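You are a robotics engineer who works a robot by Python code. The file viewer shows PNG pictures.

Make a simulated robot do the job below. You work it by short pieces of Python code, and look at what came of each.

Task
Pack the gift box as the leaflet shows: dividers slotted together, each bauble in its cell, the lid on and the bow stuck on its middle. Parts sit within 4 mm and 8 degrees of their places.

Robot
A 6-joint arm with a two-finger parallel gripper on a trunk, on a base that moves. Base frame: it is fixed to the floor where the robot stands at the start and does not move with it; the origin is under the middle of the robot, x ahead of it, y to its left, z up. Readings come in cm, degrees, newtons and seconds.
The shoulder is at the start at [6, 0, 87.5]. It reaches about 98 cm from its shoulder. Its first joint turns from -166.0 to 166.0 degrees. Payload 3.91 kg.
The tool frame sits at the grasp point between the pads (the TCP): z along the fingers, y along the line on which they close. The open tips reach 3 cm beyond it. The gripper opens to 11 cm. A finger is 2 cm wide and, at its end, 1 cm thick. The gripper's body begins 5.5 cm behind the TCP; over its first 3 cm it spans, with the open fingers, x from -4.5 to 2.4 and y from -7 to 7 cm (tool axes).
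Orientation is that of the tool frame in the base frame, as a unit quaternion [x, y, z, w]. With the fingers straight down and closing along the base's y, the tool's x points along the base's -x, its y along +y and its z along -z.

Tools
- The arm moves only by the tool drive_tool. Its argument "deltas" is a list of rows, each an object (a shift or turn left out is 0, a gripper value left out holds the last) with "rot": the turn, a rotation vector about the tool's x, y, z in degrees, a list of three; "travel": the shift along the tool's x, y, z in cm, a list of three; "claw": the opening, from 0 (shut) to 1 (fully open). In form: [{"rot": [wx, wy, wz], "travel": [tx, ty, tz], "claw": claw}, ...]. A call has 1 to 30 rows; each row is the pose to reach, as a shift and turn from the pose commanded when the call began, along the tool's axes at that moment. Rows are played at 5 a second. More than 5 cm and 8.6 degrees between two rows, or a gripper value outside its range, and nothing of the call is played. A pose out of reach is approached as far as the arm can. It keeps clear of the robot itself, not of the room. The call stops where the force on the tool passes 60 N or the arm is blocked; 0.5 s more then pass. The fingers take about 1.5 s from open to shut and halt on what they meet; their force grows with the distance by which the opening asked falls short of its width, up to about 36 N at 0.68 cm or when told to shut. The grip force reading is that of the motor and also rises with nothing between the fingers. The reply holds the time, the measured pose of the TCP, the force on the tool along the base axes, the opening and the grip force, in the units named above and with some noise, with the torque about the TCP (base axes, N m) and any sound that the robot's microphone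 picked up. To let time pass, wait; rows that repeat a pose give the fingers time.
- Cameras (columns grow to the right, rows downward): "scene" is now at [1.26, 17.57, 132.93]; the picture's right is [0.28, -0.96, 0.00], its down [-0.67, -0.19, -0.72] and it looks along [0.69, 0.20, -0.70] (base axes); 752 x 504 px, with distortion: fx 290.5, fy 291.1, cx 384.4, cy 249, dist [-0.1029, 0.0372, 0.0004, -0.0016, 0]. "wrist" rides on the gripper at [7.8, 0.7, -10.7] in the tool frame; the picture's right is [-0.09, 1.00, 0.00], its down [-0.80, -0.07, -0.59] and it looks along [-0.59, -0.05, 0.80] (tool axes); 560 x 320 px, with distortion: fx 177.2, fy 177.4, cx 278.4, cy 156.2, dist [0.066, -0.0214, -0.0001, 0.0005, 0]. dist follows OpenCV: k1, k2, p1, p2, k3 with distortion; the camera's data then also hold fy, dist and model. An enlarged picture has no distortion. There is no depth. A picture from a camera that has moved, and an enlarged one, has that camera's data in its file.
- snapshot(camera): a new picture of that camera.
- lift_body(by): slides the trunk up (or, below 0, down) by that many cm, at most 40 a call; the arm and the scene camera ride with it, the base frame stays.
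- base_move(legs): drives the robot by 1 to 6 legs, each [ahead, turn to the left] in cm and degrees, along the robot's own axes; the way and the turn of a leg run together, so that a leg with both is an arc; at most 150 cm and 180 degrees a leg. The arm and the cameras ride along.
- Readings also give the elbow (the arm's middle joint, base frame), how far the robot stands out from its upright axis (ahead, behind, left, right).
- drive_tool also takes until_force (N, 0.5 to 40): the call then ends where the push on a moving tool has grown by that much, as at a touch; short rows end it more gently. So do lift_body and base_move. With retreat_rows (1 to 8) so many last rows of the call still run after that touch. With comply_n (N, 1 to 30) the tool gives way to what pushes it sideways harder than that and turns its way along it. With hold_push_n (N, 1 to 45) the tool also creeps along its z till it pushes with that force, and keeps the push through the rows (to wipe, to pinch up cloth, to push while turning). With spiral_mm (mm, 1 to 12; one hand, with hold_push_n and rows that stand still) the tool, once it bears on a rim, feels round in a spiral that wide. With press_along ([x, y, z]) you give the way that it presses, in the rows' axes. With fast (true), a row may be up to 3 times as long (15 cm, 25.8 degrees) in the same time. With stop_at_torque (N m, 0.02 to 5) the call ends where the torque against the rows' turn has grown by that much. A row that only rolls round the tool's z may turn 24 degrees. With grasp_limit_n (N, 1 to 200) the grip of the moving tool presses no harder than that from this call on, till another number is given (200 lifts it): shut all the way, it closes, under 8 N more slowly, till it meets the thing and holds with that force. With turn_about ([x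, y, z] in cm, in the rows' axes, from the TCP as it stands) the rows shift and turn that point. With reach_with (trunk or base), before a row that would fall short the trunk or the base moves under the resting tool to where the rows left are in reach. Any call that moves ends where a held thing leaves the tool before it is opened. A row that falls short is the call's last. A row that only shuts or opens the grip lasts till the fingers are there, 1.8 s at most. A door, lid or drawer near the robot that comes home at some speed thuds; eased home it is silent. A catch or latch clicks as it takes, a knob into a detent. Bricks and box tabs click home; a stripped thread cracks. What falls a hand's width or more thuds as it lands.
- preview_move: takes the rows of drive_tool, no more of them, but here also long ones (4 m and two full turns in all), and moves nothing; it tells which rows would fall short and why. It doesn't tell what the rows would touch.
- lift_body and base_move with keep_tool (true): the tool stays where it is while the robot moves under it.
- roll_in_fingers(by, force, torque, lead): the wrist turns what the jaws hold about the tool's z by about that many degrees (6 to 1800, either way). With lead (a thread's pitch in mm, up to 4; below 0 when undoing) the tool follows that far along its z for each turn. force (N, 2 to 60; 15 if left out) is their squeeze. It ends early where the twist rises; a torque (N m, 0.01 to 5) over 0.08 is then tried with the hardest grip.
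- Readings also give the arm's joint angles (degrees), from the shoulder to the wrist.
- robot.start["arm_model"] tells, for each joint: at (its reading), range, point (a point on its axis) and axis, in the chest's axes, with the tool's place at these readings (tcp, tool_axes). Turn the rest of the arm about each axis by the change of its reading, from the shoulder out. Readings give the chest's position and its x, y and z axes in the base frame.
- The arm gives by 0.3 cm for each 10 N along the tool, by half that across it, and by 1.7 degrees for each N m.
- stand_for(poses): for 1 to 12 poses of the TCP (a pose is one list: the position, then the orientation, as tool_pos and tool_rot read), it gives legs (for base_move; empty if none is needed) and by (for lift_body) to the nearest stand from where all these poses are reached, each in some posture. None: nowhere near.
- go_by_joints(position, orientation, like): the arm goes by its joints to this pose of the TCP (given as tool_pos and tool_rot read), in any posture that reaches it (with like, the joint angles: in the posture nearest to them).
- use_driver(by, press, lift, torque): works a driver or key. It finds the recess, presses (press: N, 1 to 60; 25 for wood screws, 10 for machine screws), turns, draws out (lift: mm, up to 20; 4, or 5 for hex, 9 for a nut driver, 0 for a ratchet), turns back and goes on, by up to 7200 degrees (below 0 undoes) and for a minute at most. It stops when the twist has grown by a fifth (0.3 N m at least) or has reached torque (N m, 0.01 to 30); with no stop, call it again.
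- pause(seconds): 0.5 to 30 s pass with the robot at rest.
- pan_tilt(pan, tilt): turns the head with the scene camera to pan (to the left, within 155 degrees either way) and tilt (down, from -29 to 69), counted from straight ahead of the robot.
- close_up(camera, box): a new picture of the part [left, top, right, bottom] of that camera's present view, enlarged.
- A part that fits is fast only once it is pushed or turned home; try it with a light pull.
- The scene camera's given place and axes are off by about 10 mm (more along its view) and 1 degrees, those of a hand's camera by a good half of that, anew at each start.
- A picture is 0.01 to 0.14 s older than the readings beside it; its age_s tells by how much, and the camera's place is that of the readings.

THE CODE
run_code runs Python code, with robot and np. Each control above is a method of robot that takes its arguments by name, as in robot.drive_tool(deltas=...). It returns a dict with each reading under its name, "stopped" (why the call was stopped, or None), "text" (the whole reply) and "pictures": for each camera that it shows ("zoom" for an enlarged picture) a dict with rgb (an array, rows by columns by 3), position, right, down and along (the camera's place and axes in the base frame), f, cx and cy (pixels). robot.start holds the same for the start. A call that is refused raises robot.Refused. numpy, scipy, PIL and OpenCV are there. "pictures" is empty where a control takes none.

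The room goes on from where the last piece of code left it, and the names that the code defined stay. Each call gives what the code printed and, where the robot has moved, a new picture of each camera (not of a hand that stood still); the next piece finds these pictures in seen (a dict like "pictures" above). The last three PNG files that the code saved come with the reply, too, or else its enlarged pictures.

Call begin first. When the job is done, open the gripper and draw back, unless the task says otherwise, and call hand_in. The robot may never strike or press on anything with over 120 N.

Request:
begin()

```text
The code runs in /workdir/runs/start0.
clock: 0.0
tool_pos: [40.09, -15.87, 115.27]
tool_rot: [0.001, 1.0, -0.001, 0.001]
contact_force: [-0.5, 1.0, 0.2]
ft_torque: [-0.02, -0.02, -0.01]
width: 11.0
grip_force: 0.0
joint angles: [24.8, -3.6, 0.0, 86.8, 0.0, 96.7, -24.7]
elbow: [7.18, -0.32, 127.57]
trunk travel left (down, up): [-30.0, 31.0]
robot x, y, heading: [-0.09, -0.32, -0.3]
stands out: [45.3, 26.0, 26.4, 26.3]
chest position: [0.07, -0.03, 87.44]
chest axes: [[1.0, 0.0, 0.0], [0.0, 1.0, 0.0], [0.0, 0.0, 1.0]]
head pan, tilt: [16.0, 44.3]
at 0 s; pictures: scene, wrist
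```

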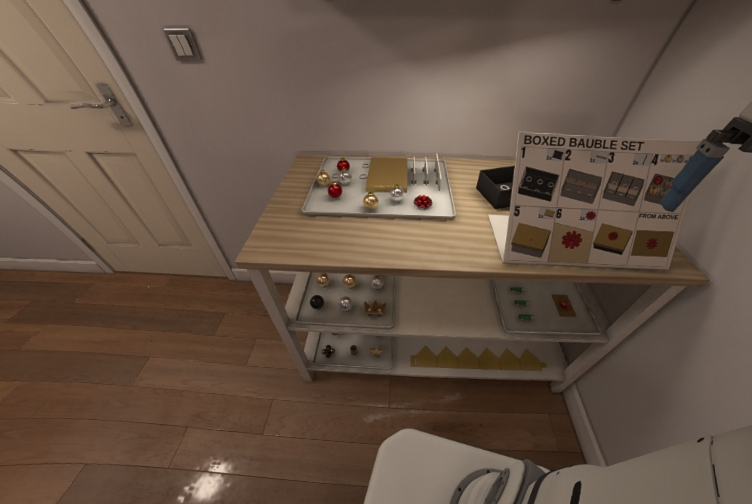

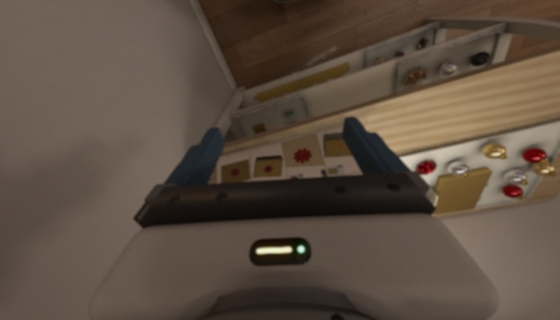

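```python
from PIL import Image
print(robot.start.keys())
print({k:v for k,v in robot.start.items() if k not in ('pictures',)})
for k,v in robot.start['pictures'].items(): print(k,{a:b for a,b in v.items() if a!='rgb'})
r=robot.close_up(camera='scene',box=[490,120,700,275])
print(r['text'])
z=r['pictures']['zoom']; print(z['rgb'].shape)
Image.fromarray(z['rgb']).save('a.png')
r=robot.close_up(camera='scene',box=[295,135,525,235])
Image.fromarray(r['pictures']['zoom']['rgb']).save('b.png')
```

```text
dict_keys(['stopped', 'text', 'clock', 'tool_pos', 'tool_rot', 'contact_force', 'ft_torque', 'width', 'grip_force', 'joint angles', 'elbow', 'trunk travel left (down, up)', 'robot x, y, heading', 'stands out', 'chest position', 'chest axes', 'head pan, tilt', 'pictures', 'arm_model'])
{'stopped': None, 'text': 'clock: 0.0\ntool_pos: [40.09, -15.87, 115.27]\ntool_rot: [0.001, 1.0, -0.001, 0.001]\ncontact_force: [-0.5, 1.0, 0.2]\nft_torque: [-0.02, -0.02, -0.01]\nwidth: 11.0\ngrip_force: 0.0\njoint angles: [24.8, -3.6, 0.0, 86.8, 0.0, 96.7, -24.7]\nelbow: [7.18, -0.32, 127.57]\ntrunk travel left (down, up): [-30.0, 31.0]\nrobot x, y, heading: [-0.09, -0.32, -0.3]\nstands out: [45.3, 26.0, 26.4, 26.3]\nchest position: [0.07, -0.03, 87.44]\nchest axes: [[1.0, 0.0, 0.0], [0.0, 1.0, 0.0], [0.0, 0.0, 1.0]]\nhead pan, tilt: [16.0, 44.3]', 'clock': 0.0, 'tool_pos': [40.09, -15.87, 115.27], 'tool_rot': [0.001, 1.0, -0.001, 0.001], 'contact_force': [-0.5, 1.0, 0.2], 'ft_torque': [-0.02, -0.02, -0.01], 'width': 11.0, 'grip_force': 0.0, 'joint angles': [24.8, -3.6, 0.0, 86.8, 0.0, 96.7, -24.7], 'elbow': [7.18, -0.32, 127.57], 'trunk travel left (down, up)': [-30.0, 31.0], 'robot x, y, heading': [-0.09, -0.32, -0.3], 'stands out': [45.3, 26.0, 26.4, 26.3], 'chest position': [0.07, -0.03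, 87.44], 'chest axes': [[1.0, 0.0, 0.0], [0.0, 1.0, 0.0], [0.0, 0.0, 1.0]], 'head pan, tilt': [16.0, 44.3], 'arm_model': {'at': [24.76, -3.6, 0.0, 86.85, -0.05, 96.7, -24.71], 'range': [[-164.0, 164.0], [-84.0, 118.0], [0.0, 0.0], [2.0, 147.0], [-164.0, 164.0], [-115.0, 115.0], [-172.0, 172.0]], 'point': [[6.0, 0.0, -15.98], [6.0, 0.0, 0.02], [5.31, 0.31, 11.99], [7.14, -0.53, 40.17], [17.41, -5.27, 45.32], [40.1, -15.73, 48.28], [40.1, -15.74, 41.28]], 'axis': [[0.0, 0.0, -1.0], [0.4189, 0.908, 0.0], [0.0, 0.0, 0.0], [0.4189, 0.908, 0.0], [0.9017, -0.416, 0.1176], [0.419, 0.908, -0.0008], [0.0005, -0.0011, -1.0]], 'slides': [False, False, False, False, False, False, False], 'tcp': [40.11, -15.76, 27.78], 'tool_axes': [[-1.0, 0.001, -0.0005], [0.001, 1.0, -0.0011], [0.0005, -0.0011, -1.0]]}}
scene {'position': array([  1.26,  17.57, 132.93]), 'right': array([ 0.2764, -0.961 ,  0.    ]), 'down': array([-0.6713, -0.1931, -0.7156]), 'along': array([ 0.6877,  0.1978, -0.6985]), 'f': 290.5, 'cx': 384.4, 'cy': 249.0, 'fy': 291.1, 'dist': array([-0.1029,  0.0372,  0.0004, -0.0016,  0.    ]), 'model': 'radial', 'age_s': 0.031}
wrist {'position': array([ 32.32, -14.88, 125.85]), 'right': array([ 0.089 ,  0.996 , -0.0016]), 'down': array([ 0.8003, -0.0705,  0.5955]), 'along': array([ 0.593 , -0.0543, -0.8034]), 'f': 177.2, 'cx': 278.4, 'cy': 156.2, 'fy': 177.4, 'dist': array([ 0.066 , -0.0214, -0.0001,  0.0005,  0.    ]), 'model': 'radial', 'age_s': 0.042}
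3.02 times; it has an f, cx and cy of its own
(503, 752, 3)
at 0 s; pictures: a.png, b.png
```

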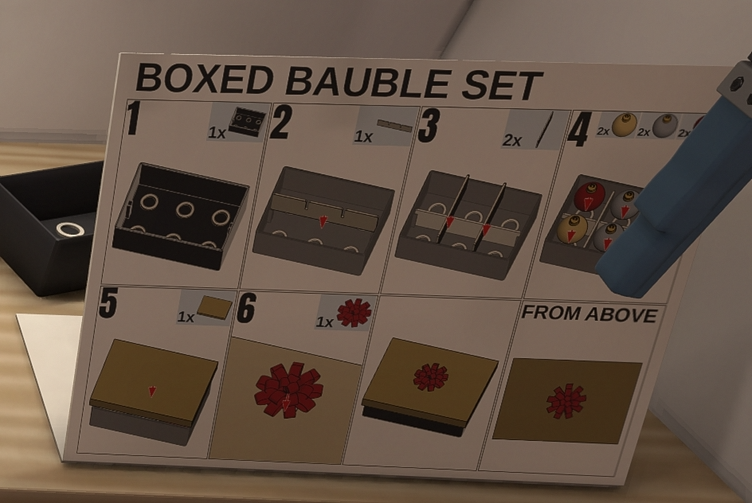

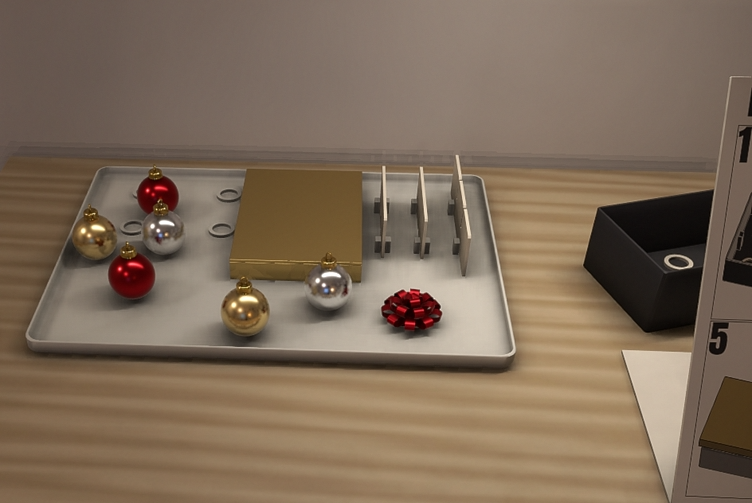

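```python
import cv2, json
from scipy.spatial.transform import Rotation as Rot
np.set_printoptions(precision=2,suppress=True,linewidth=150)
S={'last':robot.start}
def upd(r):
    if 'tool_pos' in r: S['last']=r
    return r
def pose():
    r=S['last']; return np.array(r['tool_pos'],float), Rot.from_quat(r['tool_rot'])
def Kd(p):
    K=np.array([[p['f'],0,p['cx']],[0,p.get('fy',p['f']),p['cy']],[0,0,1.]])
    d=np.array(p.get('dist',np.zeros(5)),float)
    return K,d
def Rc(p): return np.array([p['right'],p['down'],p['along']]).T
def ray(p,uv):
    K,d=Kd(p)
    n=cv2.undistortPointsIter(np.array([[uv]],float),K,d,None,None,(3,100,1e-9))[0,0]
    v=Rc(p)@np.array([n[0],n[1],1]); return np.array(p['position'],float),v/np.linalg.norm(v)
def onz(p,uv,z):
    o,v=ray(p,uv); return o+v*(z-o[2])/v[2]
def proj(p,X):
    X=np.atleast_2d(np.array(X,float)); K,d=Kd(p)
    c=(X-np.array(p['position']))@Rc(p)
    return cv2.projectPoints(c,np.zeros(3),np.zeros(3),K,d)[0][:,0]
def tri(obs):
    A=np.zeros((3,3));b=np.zeros(3);rs=[]
    for p,uv in obs:
        o,v=ray(p,uv);M=np.eye(3)-np.outer(v,v);A+=M;b+=M@o;rs.append((o,M))
    X=np.linalg.solve(A,b); return X,[round(float(np.linalg.norm(M@(X-o))),2) for o,M in rs]
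def save(p,n,s=1):
    im=Image.fromarray(p['rgb'])
    if s!=1: im=im.resize((int(im.width*s),int(im.height*s)),Image.LANCZOS)
    im.save(n)
def zoom(cam,box,n=None):
    p=robot.close_up(camera=cam,box=[int(round(b)) for b in box])['pictures']['zoom']
    if n: save(p,n)
    return p
def snap(cam): return robot.snapshot(camera=cam)['pictures'][cam]
def brief(r):
    print('t',r.get('clock'),'pos',r['tool_pos'],'rot',r['tool_rot'],'F',r['contact_force'],'T',r['ft_torque'],'w',r['width'],'g',r['grip_force'],'stop',r['stopped'])
s0=robot.start['pictures']['scene']
z0=r['pictures']['zoom']
r=upd(robot.drive_tool(deltas=[{'travel':[0,0,-4]},{'travel':[0,0,-8]},{'travel':[0,0,-12]}]))
print(r['text'])
l1=zoom('scene',[590,140,700,215],'a.png')
l2=zoom('scene',[500,140,610,215],'b.png')
l3=zoom('scene',[495,195,690,272],'c.png')
```

```text
clock: 1.1
tool_pos: [40.04, -15.8, 126.18]
tool_rot: [0.0, 1.0, -0.002, 0.001]
contact_force: [0.5, 0.1, 0.5]
ft_torque: [0.0, 0.04, -0.03]
width: 11.0
grip_force: 0.0
joint angles: [24.9, 2.9, 0.0, 61.5, -0.1, 115.4, -24.8]
elbow: [10.9, -2.47, 127.3]
out of reach, approached as far as the arm can: row 3 (row 3: joint 5 at its end (1 is at the shoulder); short by 1.1 cm and 0.0 degrees)
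joints allow a turn about the tool's z of: [190.0, -140.0]
trunk travel left (down, up): [-30.0, 31.0]
robot x, y, heading: [-0.09, -0.32, -0.3]
stands out: [45.4, 26.0, 26.4, 26.3]
chest position: [0.07, -0.03, 87.44]
chest axes: [[1.0, 0.0, 0.0], [0.0, 1.0, 0.0], [0.0, 0.0, 1.0]]
head pan, tilt: [16.0, 44.3]
at 1 s; pictures: scene, wrist, a.png, b.png, c.png
```

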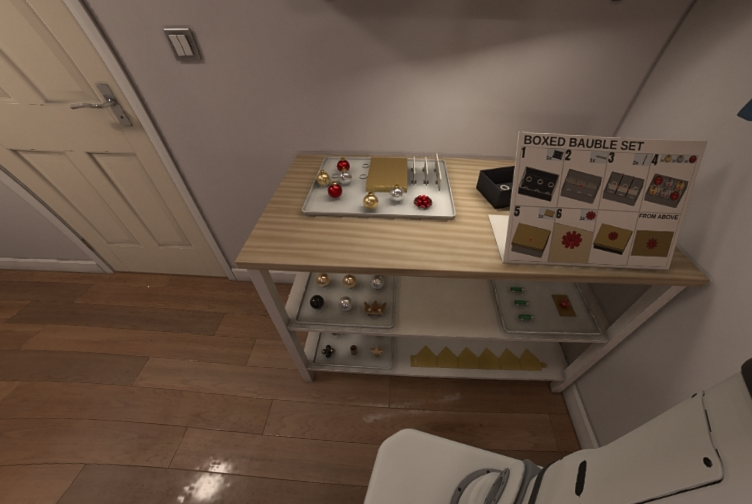

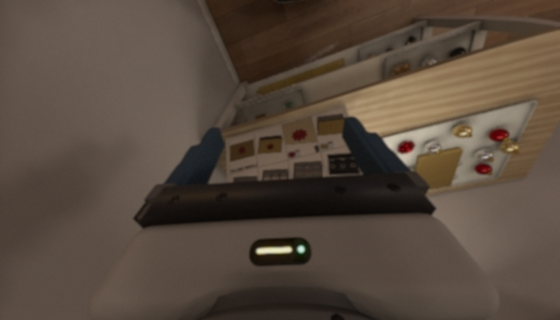

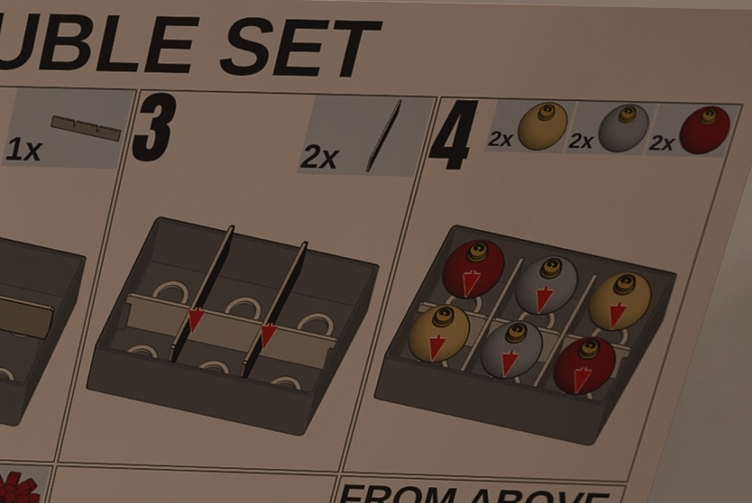

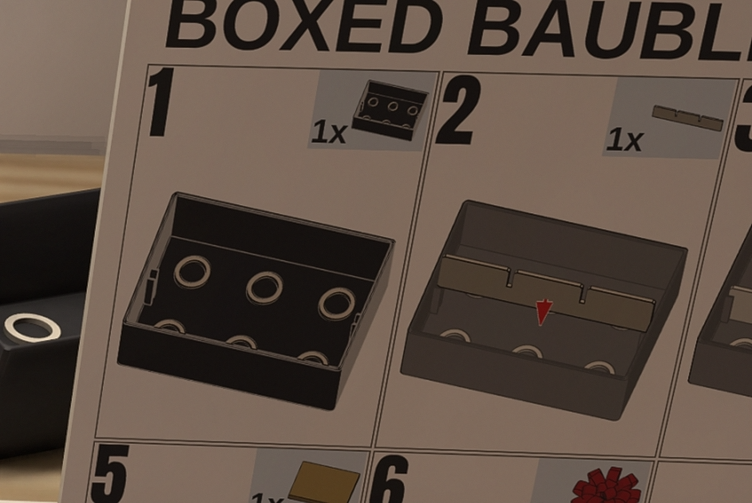

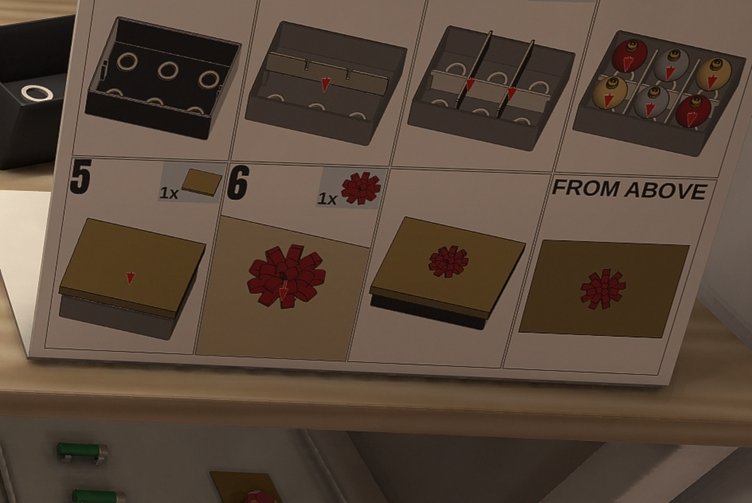

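```python
r=upd(robot.pan_tilt(pan=0,tilt=5)); a=snap('scene'); save(a,'a.png')
r=upd(robot.pan_tilt(pan=-70,tilt=35)); b=snap('scene'); save(b,'b.png')
r=upd(robot.pan_tilt(pan=90,tilt=45)); c=snap('scene'); save(c,'c.png')
r=upd(robot.pan_tilt(pan=10,tilt=40))
for p in (a,b,c): print(p['position'],p['along'])
```

```text
[  3.05  15.   140.07] [ 1.   -0.   -0.09]
[ -4.19   5.57 134.51] [ 0.28 -0.77 -0.57]
[ -7.64  24.21 132.82] [ 0.    0.71 -0.71]
at 9 s; pictures: scene, wrist, a.png, b.png, c.png
```

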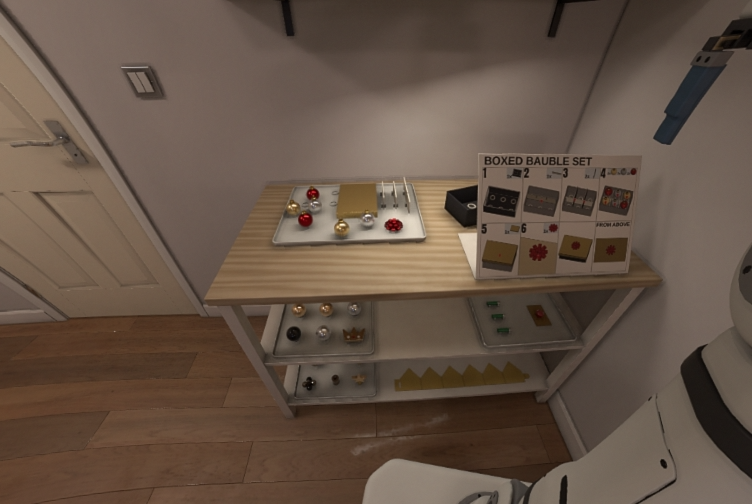

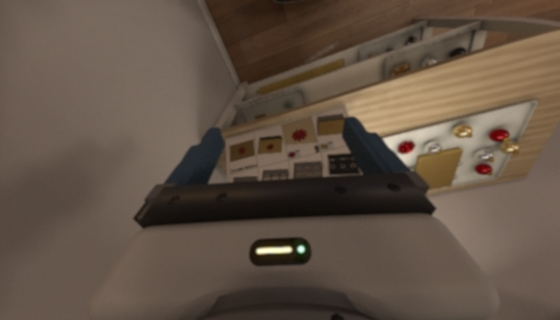

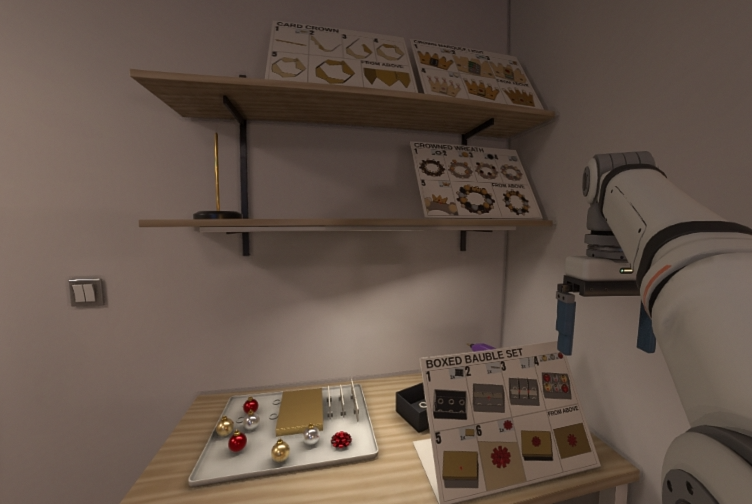

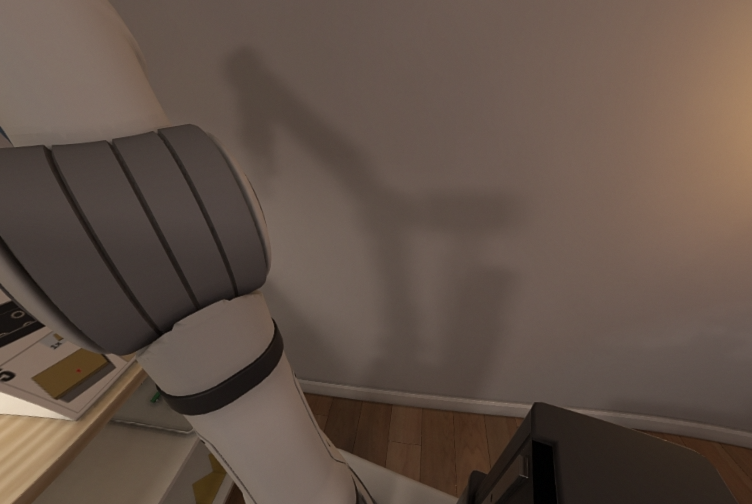

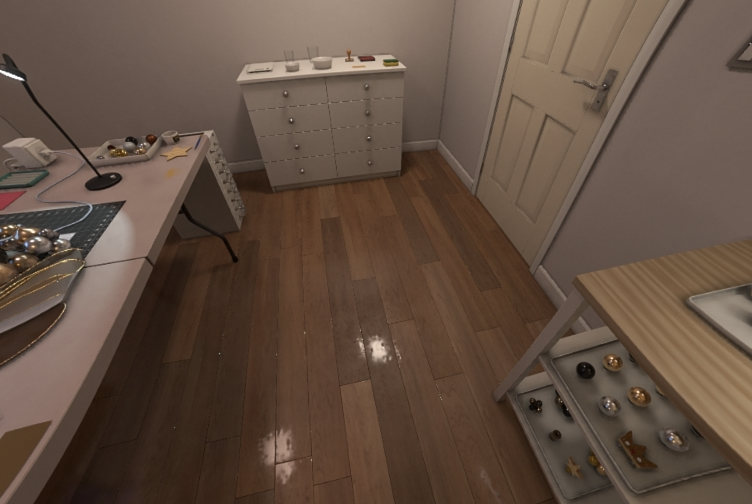

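```python
s1=seen['scene']
print('legs',onz(s0,(309,381),0),onz(s0,(558,391),0))
print('wall back',onz(s0,(110,273),0),onz(s0,(238,280),0))
print('wall right',onz(s0,(566,400),0),onz(s0,(590,462),0), onz(b,(300,392),0),onz(b,(700,437),0))
for z in (70,75,80,85,90):
    print(z,onz(s0,(236,261),z),onz(s0,(710,279),z),onz(s0,(297,153),z))
print('tri tray corner',tri([(s0,(303,212)),(a,(189,481))]))
print('leaflet TL',tri([(s0,(518,132)),(a,(419,357))]))
print('bow',tri([(s0,(423,202)),(a,(341,439))]))
```

```text
legs [40.19 64.41  0.  ] [ 65.62 -45.91   0.  ]
wall back [ 62.52 218.05   0.  ] [ 82.05 132.7    0.  ]
wall right [ 62.37 -49.03   0.  ] [ 40.25 -55.     0.  ] [ 58.75 -48.09   0.  ] [-116.43  -88.64    0.  ]
70 [45.73 77.35 70.  ] [ 78.04 -62.53  70.  ] [115.16  94.14  70.  ]
75 [42.2 72.6 75. ] [ 71.94 -56.17  75.  ] [106.11  88.06  75.  ]
80 [38.66 67.85 80.  ] [ 65.84 -49.8   80.  ] [97.06 81.97 80.  ]
85 [35.13 63.1  85.  ] [ 59.74 -43.44  85.  ] [88.01 75.89 85.  ]
90 [31.6  58.35 90.  ] [ 53.64 -37.07  90.  ] [78.96 69.81 90.  ]
tri tray corner (array([63.25, 61.75, 78.9 ]), [0.15, 0.15])
leaflet TL (array([ 69.23,   6.52, 108.31]), [0.15, 0.15])
bow (array([74.05, 26.54, 82.16]), [0.19, 0.19])
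at 9 s; pictures: none, as the robot has not moved
```

```python
print('bin',onz(b,(535,405),40),onz(b,(535,405),50),onz(b,(535,405),60))
print('desk',onz(c,(150,262),75),onz(c,(40,480),75),onz(c,(215,132),75))
zA=zoom('scene',[265,165,495,255])
r=upd(robot.lift_body(by=29)); print(r['text'])
r=upd(robot.pan_tilt(pan=10,tilt=45))
s2=snap('scene')
```

```text
bin [-35.55 -54.07  40.  ] [-32.23 -47.76  50.  ] [-28.91 -41.45  60.  ]
desk [-74.07  76.93  75.  ] [-62.84  29.73  75.  ] [-93.6  166.15  75.  ]
clock: 12.9
tool_pos: [40.07, -15.69, 154.99]
tool_rot: [0.0, 1.0, -0.001, 0.0]
contact_force: [0.1, -0.7, 0.3]
ft_torque: [0.02, 0.03, 0.0]
width: 11.0
grip_force: 0.0
joint angles: [24.8, 2.9, 0.0, 61.4, -0.1, 115.5, -24.7]
elbow: [11.53, -2.34, 156.13]
trunk travel left (down, up): [-59.0, 2.0]
robot x, y, heading: [-0.09, -0.32, -0.3]
stands out: [45.4, 26.0, 26.3, 26.3]
chest position: [0.01, -0.07, 116.41]
chest axes: [[1.0, 0.0, -0.0004], [0.0, 1.0, 0.0], [0.0004, 0.0, 1.0]]
head pan, tilt: [9.9, 40.0]
at 14 s; pictures: scene, wrist, 017_zoom.png
```

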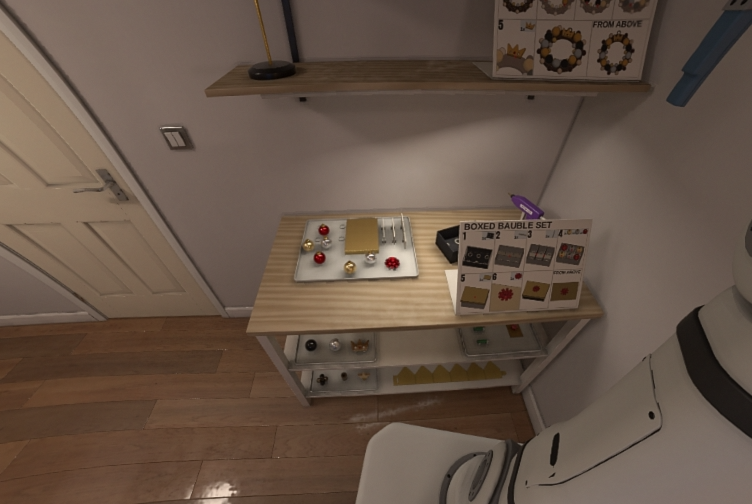

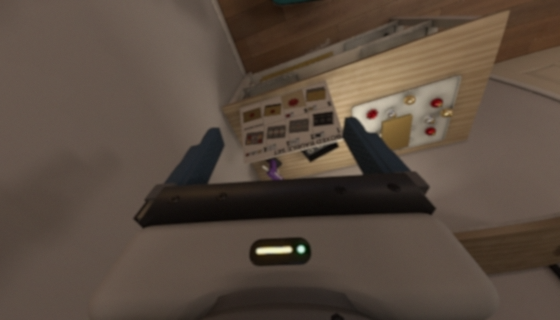

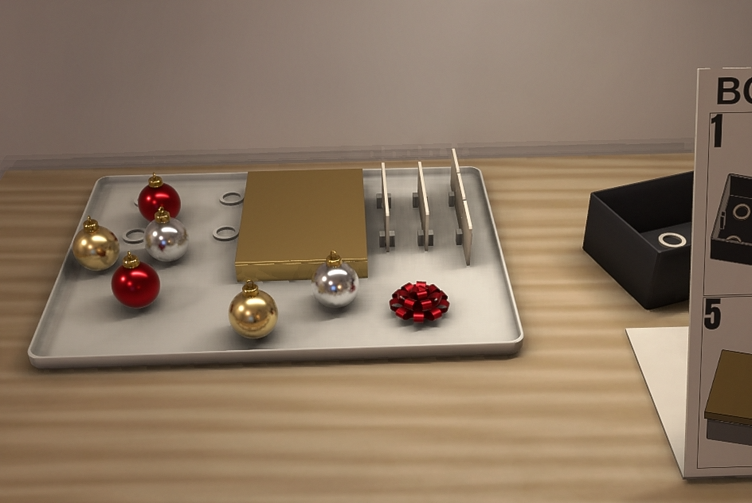

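```python
th=np.radians(13); U=np.array([np.cos(th),np.sin(th),0]);V=np.array([-np.sin(th),np.cos(th),0])
def uv(X): return np.array([X@U,X@V,X[2]])
pts={'tFL':((205,300),(247,329)),'tFR':((661,281),(605,315)),'tBL':((267,182),(282,216)),'redB':((312.5,194),(324,230.5)),'goldL':((292.5,208.5),(307.5,245.5)),'redF':((305,219),(319.5,257.5)),'goldF':((342,228),(349.5,266.5)),'silF':((367,219.5),(370,259)),'bow':((394,226),(392,263.5)),'boxTL':((445,191),(437,231)),'leafTL':((478,153),(460,221)),'leafTR':((643,155),(592,219)),'leafBL':((476,279),(456,316))}
for k,(p,q) in pts.items():
    X,e=tri([(s1,p),(s2,q)]);print(k,X,uv(X),e)
X,e=tri([(a,(140,222)),(s2,(205,90))]);print('shelf',X,uv(X),e)
X,e=tri([(a,(554,219)),(s2,(654,88))]);print('shelf',X,uv(X),e)
zB=zoom('scene',[420,180,610,320],'a.png')
zC=zoom('wrist',[220,70,400,190],'b.png')
```

```text
tFL [39.53 68.87 78.46] [54.01 58.21 78.46] [0.39, 0.39]
tFR [ 63.89 -48.26  80.43] [ 51.4  -61.4   80.43] [0.29, 0.29]
tBL [90.27 76.87 84.41] [105.24  54.59  84.41] [0.19, 0.19]
redB [83.56 55.76 84.91] [93.96 35.54 84.91] [0.11, 0.11]
goldL [75.23 59.75 83.86] [86.74 41.29 83.86] [0.0, 0.0]
redF [69.31 52.8  84.52] [79.41 35.85 84.52] [0.09, 0.09]
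goldF [67.68 40.89 83.74] [75.15 24.61 83.74] [0.06, 0.06]
silF [71.34 34.12 85.08] [77.19 17.2  85.08] [0.03, 0.03]
bow [72.56 26.19 82.84] [76.59  9.2  82.84] [0.05, 0.05]
boxTL [87.44 11.44 88.09] [87.77 -8.53 88.09] [0.31, 0.31]
leafTL [ 69.53   6.29 108.27] [ 69.16  -9.51 108.27] [0.14, 0.14]
leafTR [ 77.72 -34.67 108.62] [ 67.93 -51.27 108.62] [0.1, 0.1]
leafBL [53.67  3.04 83.28] [52.97 -9.11 83.28] [0.13, 0.13]
shelf [ 71.2   75.47 140.87] [ 86.35  57.52 140.87] [0.12, 0.12]
shelf [ 92.24 -39.13 141.89] [ 81.07 -58.87 141.89] [0.3, 0.3]
at 14 s; pictures: a.png, b.png
```

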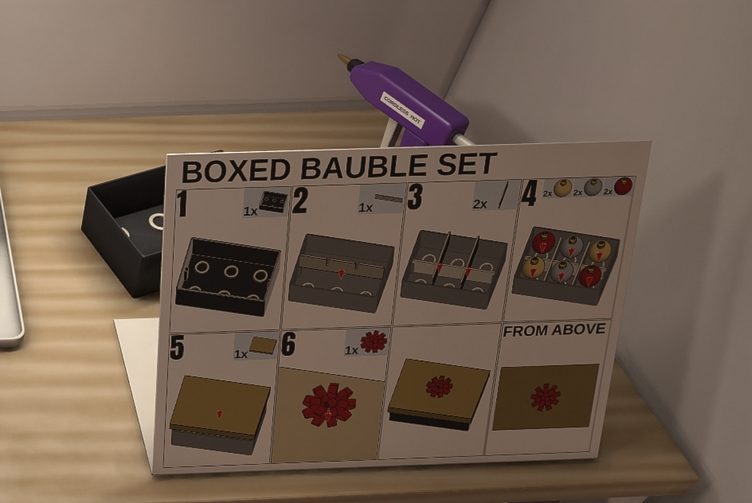

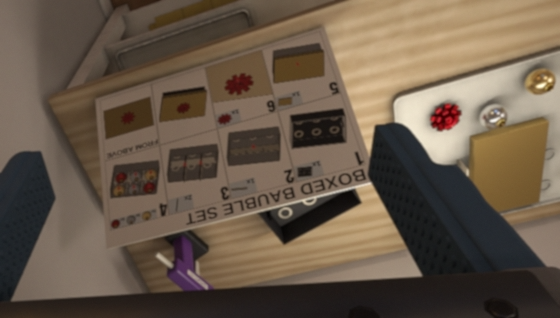

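```python
def Rdown(yaw,pitch=0,roll=0):
    # yaw: heading of -tool_x; pitch>0: fingers point forward (away, along -tool_x)
    R=Rot.from_euler('z',yaw,degrees=True)*Rot.from_quat([0,1,0,0])
    return R*Rot.from_euler('y',-pitch,degrees=True)*Rot.from_euler('x',roll,degrees=True)
def rows_to(wps,step=3.0,astep=6.0,claw=None,p0=None,R0=None):
    if p0 is None: p0,R0=pose()
    rows=[];pp,Rp=p0,R0
    for p,R in wps:
        p=np.array(p,float); R=Rp if R is None else R
        dv=(Rp.inv()*R).as_rotvec()
        n=int(max(1,np.ceil(np.linalg.norm(p-pp)/step-1e-6),np.ceil(np.degrees(np.linalg.norm(dv))/astep-1e-6)))
        for i in range(1,n+1):
            pi=pp+(p-pp)*i/n; Ri=Rp*Rot.from_rotvec(dv*i/n)
            row={'travel':[float(x) for x in R0.inv().apply(pi-p0)],'rot':[float(x) for x in (R0.inv()*Ri).as_rotvec(degrees=True)]}
            if claw is not None: row['claw']=float(claw)
            rows.append(row)
        pp,Rp=p,R
    return rows
def move(p,R=None,step=3.0,astep=6.0,claw=None,quiet=False,**kw):
    p=np.array(p,float)
    if R is None: R=pose()[1]
    while True:
        rows=rows_to([(p,R)],step,astep,claw)
        r=upd(robot.drive_tool(deltas=rows[:30],**kw))
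        extra=[l for l in r['text'].split('\n') if l.split(':')[0] not in ('clock','tool_pos','tool_rot','contact_force','ft_torque','width','grip_force','joint angles','elbow','trunk travel left (down, up)','robot x, y, heading','stands out','chest position','chest axes','head pan, tilt','joints allow a turn about the tool\'s z of')]
        if extra: print('  >>',extra)
        if len(rows)<=30 or r['stopped'] or any('reach' in e for e in extra): break
    if not quiet: brief(r)
    return r
def preview(wps):
    r=robot.preview_move(deltas=rows_to(wps,step=40,astep=60)); print(r['text'])
print(Rdown(0,30).as_matrix())
r=move([40,-8,125],Rdown(0))
r=upd(robot.base_move(legs=[[0,38],[13,0],[0,-25.3],[8,0]])); print(r['text'])
```

```text
[[-0.87  0.    0.5 ]
 [ 0.    1.    0.  ]
 [-0.5   0.   -0.87]]
t 16.6 pos [40.23, -8.03, 125.04] rot [0.0, 1.0, -0.002, 0.0] F [1.1, -0.2, 0.0] T [0.02, -0.01, 0.0] w 11.0 g 0.1 stop None
clock: 22.1
tool_pos: [59.11, 10.3, 125.09]
tool_rot: [-0.106, 0.994, -0.001, 0.001]
contact_force: [0.6, -0.6, -0.6]
ft_torque: [-0.02, 0.0, 0.04]
width: 11.0
grip_force: 0.1
joint angles: [13.3, -6.1, 0.0, 119.0, 0.0, 66.7, -13.2]
elbow: [23.55, 11.12, 156.62]
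trunk travel left (down, up): [-58.9, 2.1]
robot x, y, heading: [18.54, 9.63, 12.3]
stands out: [45.0, 26.0, 26.3, 26.3]
chest position: [18.09, 9.88, 116.33]
chest axes: [[0.9776, 0.2105, -0.0007], [-0.2105, 0.9776, 0.0], [0.0007, 0.0002, 1.0]]
head pan, tilt: [9.9, 44.9]
at 22 s; pictures: scene, wrist
```

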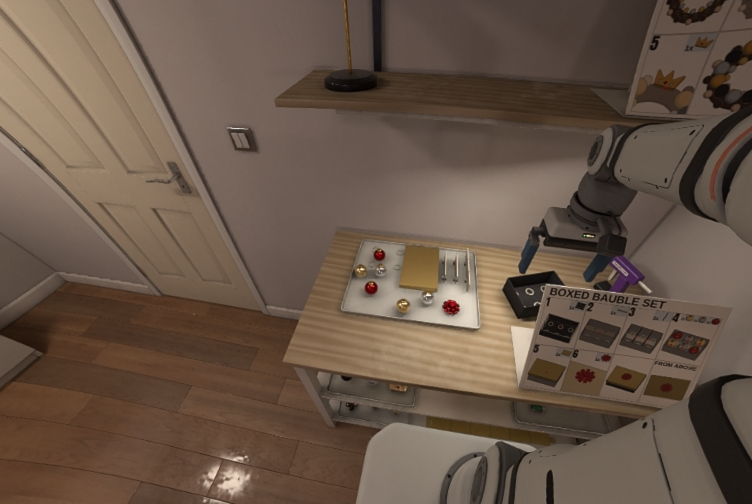

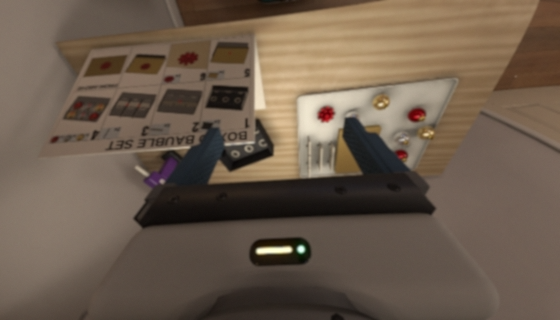

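```python
r=upd(robot.base_move(legs=[[3.5,0]])); print(r['text'])
r=upd(robot.pan_tilt(pan=-8,tilt=52))
def W(u,v,z): return U*u+V*v+np.array([0,0,z])
preview([(W(80,10,104),Rdown(13,15))])
preview([(W(94,36,83),Rdown(13))])
preview([(W(92,-25,83),Rdown(13))])
```

```text
clock: 23.5
tool_pos: [62.55, 11.07, 125.1]
tool_rot: [-0.106, 0.994, -0.001, 0.002]
contact_force: [0.1, -0.6, 0.0]
ft_torque: [-0.02, 0.01, -0.03]
width: 11.0
grip_force: 0.0
joint angles: [13.3, -6.1, 0.0, 119.0, 0.0, 66.7, -13.2]
elbow: [27.02, 11.75, 156.69]
trunk travel left (down, up): [-58.9, 2.1]
robot x, y, heading: [21.53, 10.55, 12.1]
stands out: [44.9, 26.0, 26.3, 26.3]
chest position: [21.5, 10.41, 116.41]
chest axes: [[0.9776, 0.2104, 0.0003], [-0.2104, 0.9776, 0.0], [-0.0003, 0.0, 1.0]]
head pan, tilt: [9.9, 44.9]
every row is in reach
every row is in reach
every row is in reach
at 25 s; pictures: scene, wrist
```

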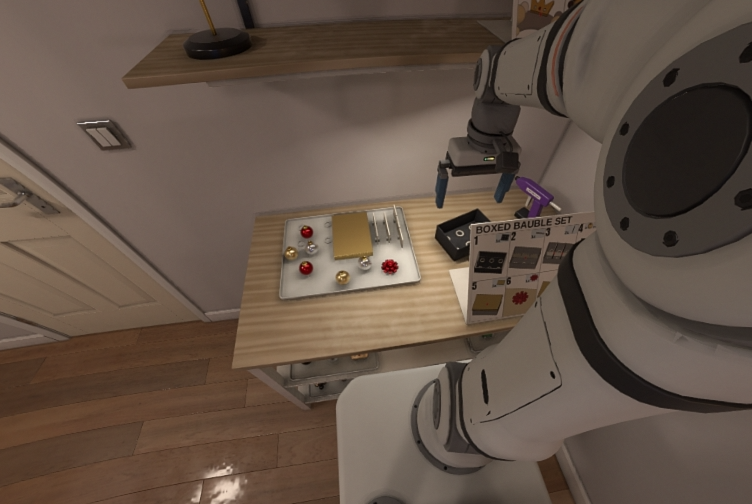

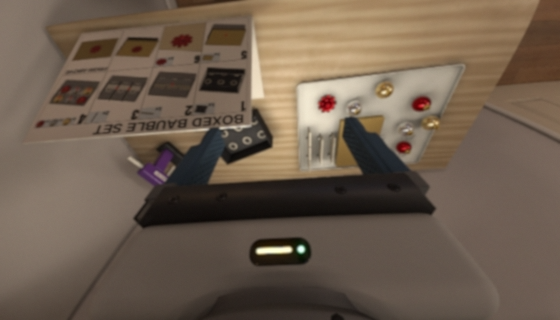

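```python
move(W(64,12,122),Rdown(13))
move(W(70,12,104))
r=move(W(88,8,102))
print(r['joint angles'],r['elbow'],r['trunk travel left (down, up)'])
views={}
def look(name,box=(130,0,430,190),n=None):
    robot.pause(seconds=0.5) if False else None
    p=zoom('wrist',box,n); p['tp'],p['tR']=pose(); views[name]=p; return p
p=look('d1',n='a.png'); print({k:v for k,v in p.items() if k!='rgb'}, p['rgb'].shape)
sz=zoom('scene',[270,195,430,305],'b.png')
sz2=zoom('scene',[425,195,515,270],'c.png')
```

```text
t 26.4 pos [59.88, 26.12, 122.03] rot [-0.113, 0.994, -0.002, -0.001] F [0.4, -0.1, 0.2] T [0.02, 0.03, -0.03] w 11.0 g 0.0 stop None
t 28.3 pos [65.32, 27.55, 103.95] rot [-0.112, 0.994, 0.001, -0.001] F [0.1, 0.6, 0.0] T [0.02, -0.03, 0.01] w 11.0 g 0.1 stop None
t 30.1 pos [83.97, 27.52, 102.09] rot [-0.112, 0.994, 0.001, -0.001] F [-0.1, 0.4, 0.1] T [-0.01, -0.01, -0.01] w 11.0 g 0.1 stop None
[-3.3, 40.2, 0.0, 91.5, 0.3, 48.3, 2.4] [54.91, 19.27, 144.66] [-58.9, 2.1]
{'position': array([ 76.33,  26.45, 112.9 ]), 'right': array([-0.13,  0.99,  0.  ]), 'down': array([0.8 , 0.11, 0.59]), 'along': array([ 0.59,  0.08, -0.8 ]), 'f': 306.0, 'cx': 277.7, 'cy': 259.9, 'age_s': 0.029, 'tp': array([ 83.97,  27.52, 102.09]), 'tR': Rotation.from_matrix(array([[-0.97, -0.22, -0.  ],
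                            [-0.22,  0.97,  0.  ],
                            [ 0.  ,  0.  , -1.  ]]))} (318, 560, 3)
at 30 s; pictures: scene, wrist, a.png, b.png, c.png
```

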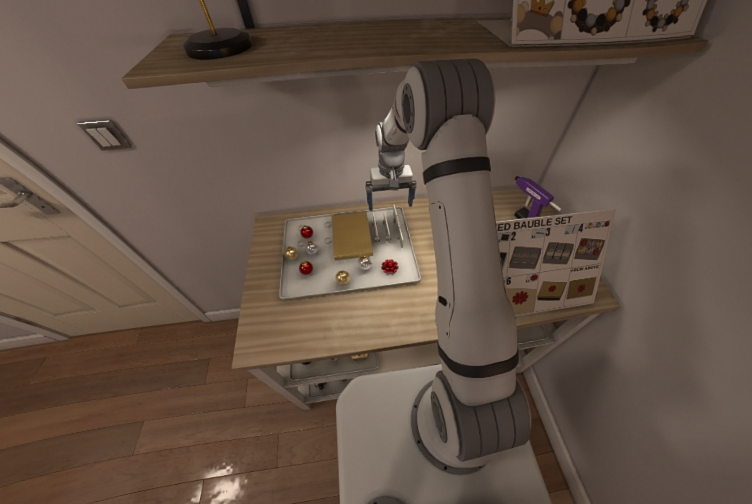

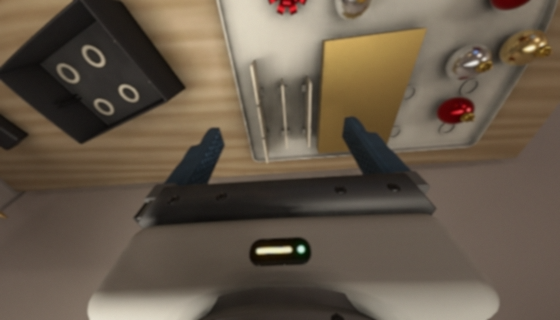

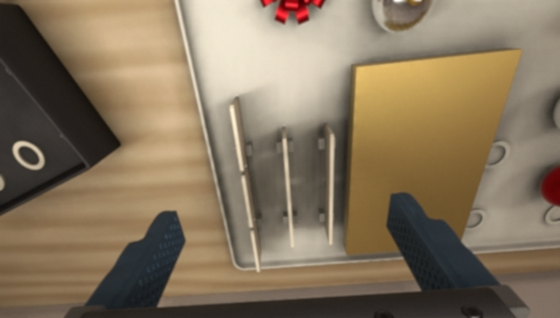

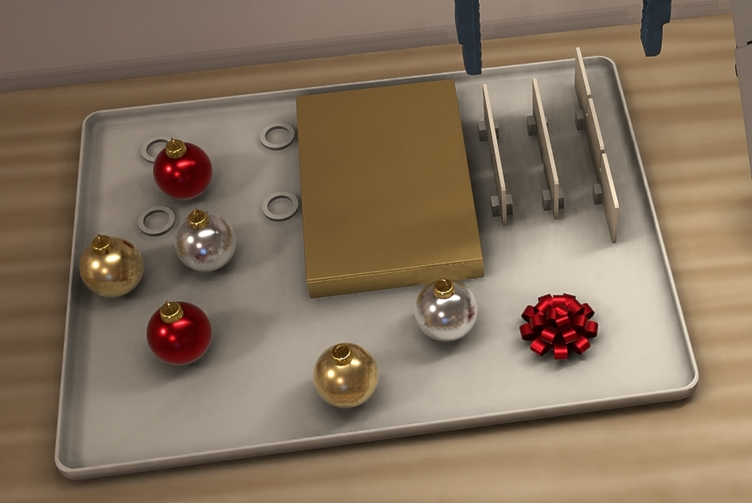

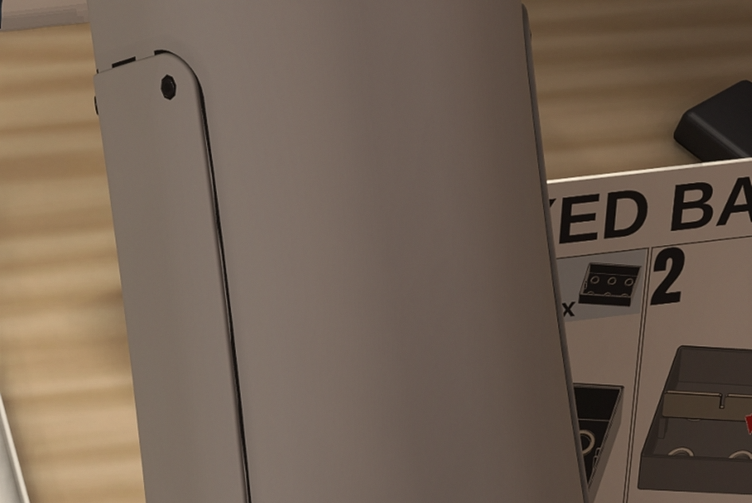

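```python
def mosaic(box=(60,0,500,190),k=3):
    base=snap('wrist')
    f=177.2*k
    x0,y0,x1,y1=box
    Wd,Hd=int((x1-x0)*k),int((y1-y0)*k)
    cx,cy=(278.4-x0)*k,(156.2-y0)*k
    out=np.zeros((Hd,Wd,3),np.float32); wt=np.zeros((Hd,Wd),np.float32)
    tw,thh=int(560/k),int(320/k)
    nx=int(np.ceil((x1-x0-8)/(tw-8))); ny=int(np.ceil((y1-y0-6)/(thh-6)))
    ps=[]
    for ty in (np.linspace(y0,y1-thh,ny) if ny>1 else [y0]):
        for tx in (np.linspace(x0,x1-tw,nx) if nx>1 else [x0]):
            z=zoom('wrist',[tx,ty,tx+tw,ty+thh]); ps.append(z)
            s=f/z['f']
            M=np.array([[s,0,cx-s*z['cx']],[0,s,cy-s*z['cy']]])
            h,w=z['rgb'].shape[:2]
            m=np.minimum(np.minimum(np.arange(h),np.arange(h)[::-1])[:,None],np.minimum(np.arange(w),np.arange(w)[::-1])[None,:]).astype(np.float32)**2+1e-3
            mw=cv2.warpAffine(m,M,(Wd,Hd))
            out+=cv2.warpAffine(z['rgb'].astype(np.float32),M,(Wd,Hd),flags=cv2.INTER_CUBIC,borderMode=cv2.BORDER_REPLICATE)*mw[...,None]; wt+=mw
    img=np.clip(out/np.maximum(wt,1e-9)[...,None],0,255).astype(np.uint8)
    p={k_:np.mean([q[k_] for q in ps],0) for k_ in ('position','right','down','along')}
    p.update(rgb=img,f=f,cx=cx,cy=cy); p['tp'],p['tR']=pose()
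    p['spread']=np.ptp([q['position'] for q in ps],axis=0)
    return p
def gam(p,n,g=0.6,s=1,crop=None):
    im=(255*(p['rgb']/255.)**g).astype(np.uint8)
    if crop: im=im[crop[1]:crop[3],crop[0]:crop[2]]
    im=Image.fromarray(im)
    if s!=1: im=im.resize((int(im.width*s),int(im.height*s)),Image.LANCZOS)
    im.save(n)
views['t1']=p=mosaic(); save(p,'a.png'); print(p['spread'])
r=move(W(92,-18,101)); print(r['joint angles'],r['elbow'])
views['b1']=p=mosaic(); gam(p,'b.png')
```

```text
[0. 0. 0.]
t 32.3 pos [93.88, 3.02, 101.05] rot [-0.112, 0.994, 0.002, -0.001] F [0.0, -0.1, -0.3] T [-0.01, 0.02, -0.01] w 11.0 g 0.1 stop None
[19.7, 51.7, 0.0, 70.6, 0.4, 57.8, -20.6] [60.87, 7.21, 138.12]
at 32 s; pictures: scene, wrist, a.png, b.png
```

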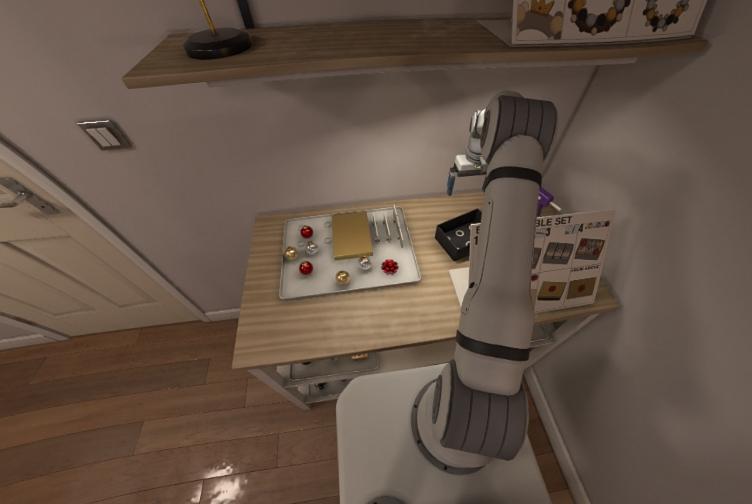

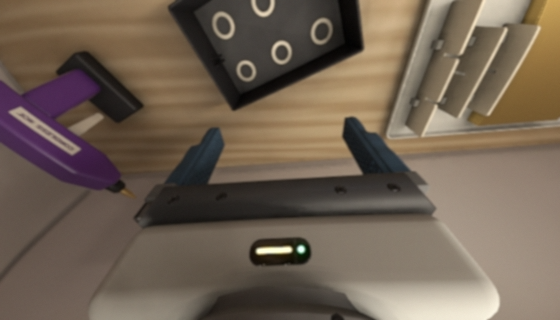

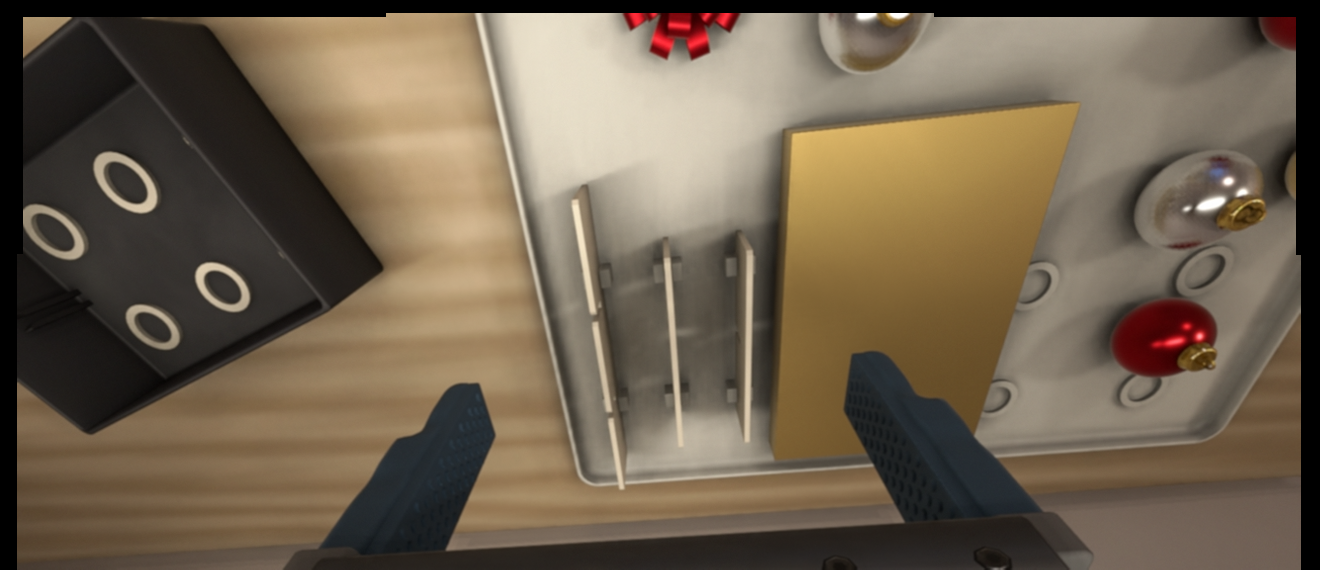

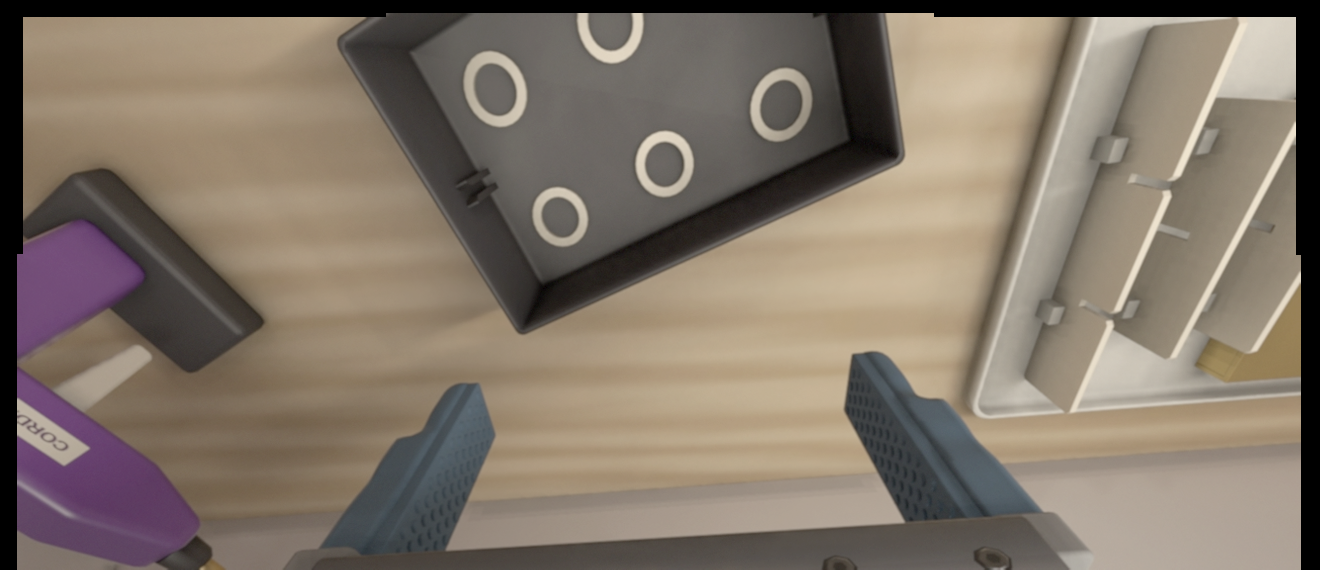

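```python
t1,b1=views['t1'],views['b1']
for k,(p,q) in {'r_backR':((153,327),(560,216)),'r_backM':((222,287),(664,163)),'r_backL':None or ((0,0),(0,0)),'r_frontR':((55,231),(495,88)),'r_frontM':((126,182),(610,24)),'c_backR':((90,432),(522,332)),'c_backL':((325,310),(902,160)),'ldivB':((622,489),(1070,410)),'ldivF':((576,201),(1243,20))}.items():
    if p==(0,0): continue
    X,e=tri([(t1,p),(b1,q)]);print(k,X,uv(X),e)
for q in [(560,216),(664,163),(781,104),(495,88),(610,24)]: print(onz(b1,q,80.8))
```

```text
r_backR [92.5  -1.94 81.78] [ 89.69 -22.7   81.78] [0.05, 0.05]
r_backM [89.39  3.04 81.81] [ 87.79 -17.15  81.81] [0.05, 0.05]
r_frontR [87.49 -5.09 81.62] [ 84.1  -24.64  81.62] [0.04, 0.04]
r_frontM [84.45 -0.07 81.71] [ 82.27 -19.07  81.71] [0.03, 0.03]
c_backR [96.58 -2.82 87.48] [ 93.47 -24.48  87.48] [0.01, 0.01]
c_backL [87.37 12.05 87.8 ] [87.84 -7.91 87.8 ] [0.06, 0.06]
ldivB [97.88 27.28 85.87] [101.51   4.56  85.87] [0.15, 0.15]
ldivF [81.39 23.57 85.91] [84.6   4.65 85.91] [0.03, 0.03]
[92.65 -2.09 80.8 ]
[89.45  3.05 80.8 ]
[86.25  8.25 80.8 ]
[87.49 -5.3  80.8 ]
[84.43 -0.13 80.8 ]
at 32 s; pictures: none, as the robot has not moved
```

```python
for z in (83,84,85):
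    A,B,C=onz(t1,(785,129),z),onz(t1,(1079,102),z),onz(t1,(775,459),z)
    print(z,A,B,C,np.linalg.norm(A-B),np.linalg.norm(A-C))
zl=zoom('scene',[320,200,420,270],'a.png')
zl2=zoom('scene',[325,240,385,280],'b.png')
gam(zoom('wrist',[440,0,560,150]),'c.png',s=2)
```

```text
83 [77.53 32.97 83.  ] [74.67 46.22 83.  ] [96.34 37.64 83.  ] 13.557124635092993 19.386797179936416
84 [77.49 32.75 84.  ] [74.73 45.56 84.  ] [95.67 37.27 84.  ] 13.103709095457775 18.738409314386704
85 [77.45 32.53 85.  ] [74.78 44.9  85.  ] [95.01 36.89 85.  ] 12.650293555822552 18.090021448836993
at 32 s; pictures: a.png, b.png, c.png
```

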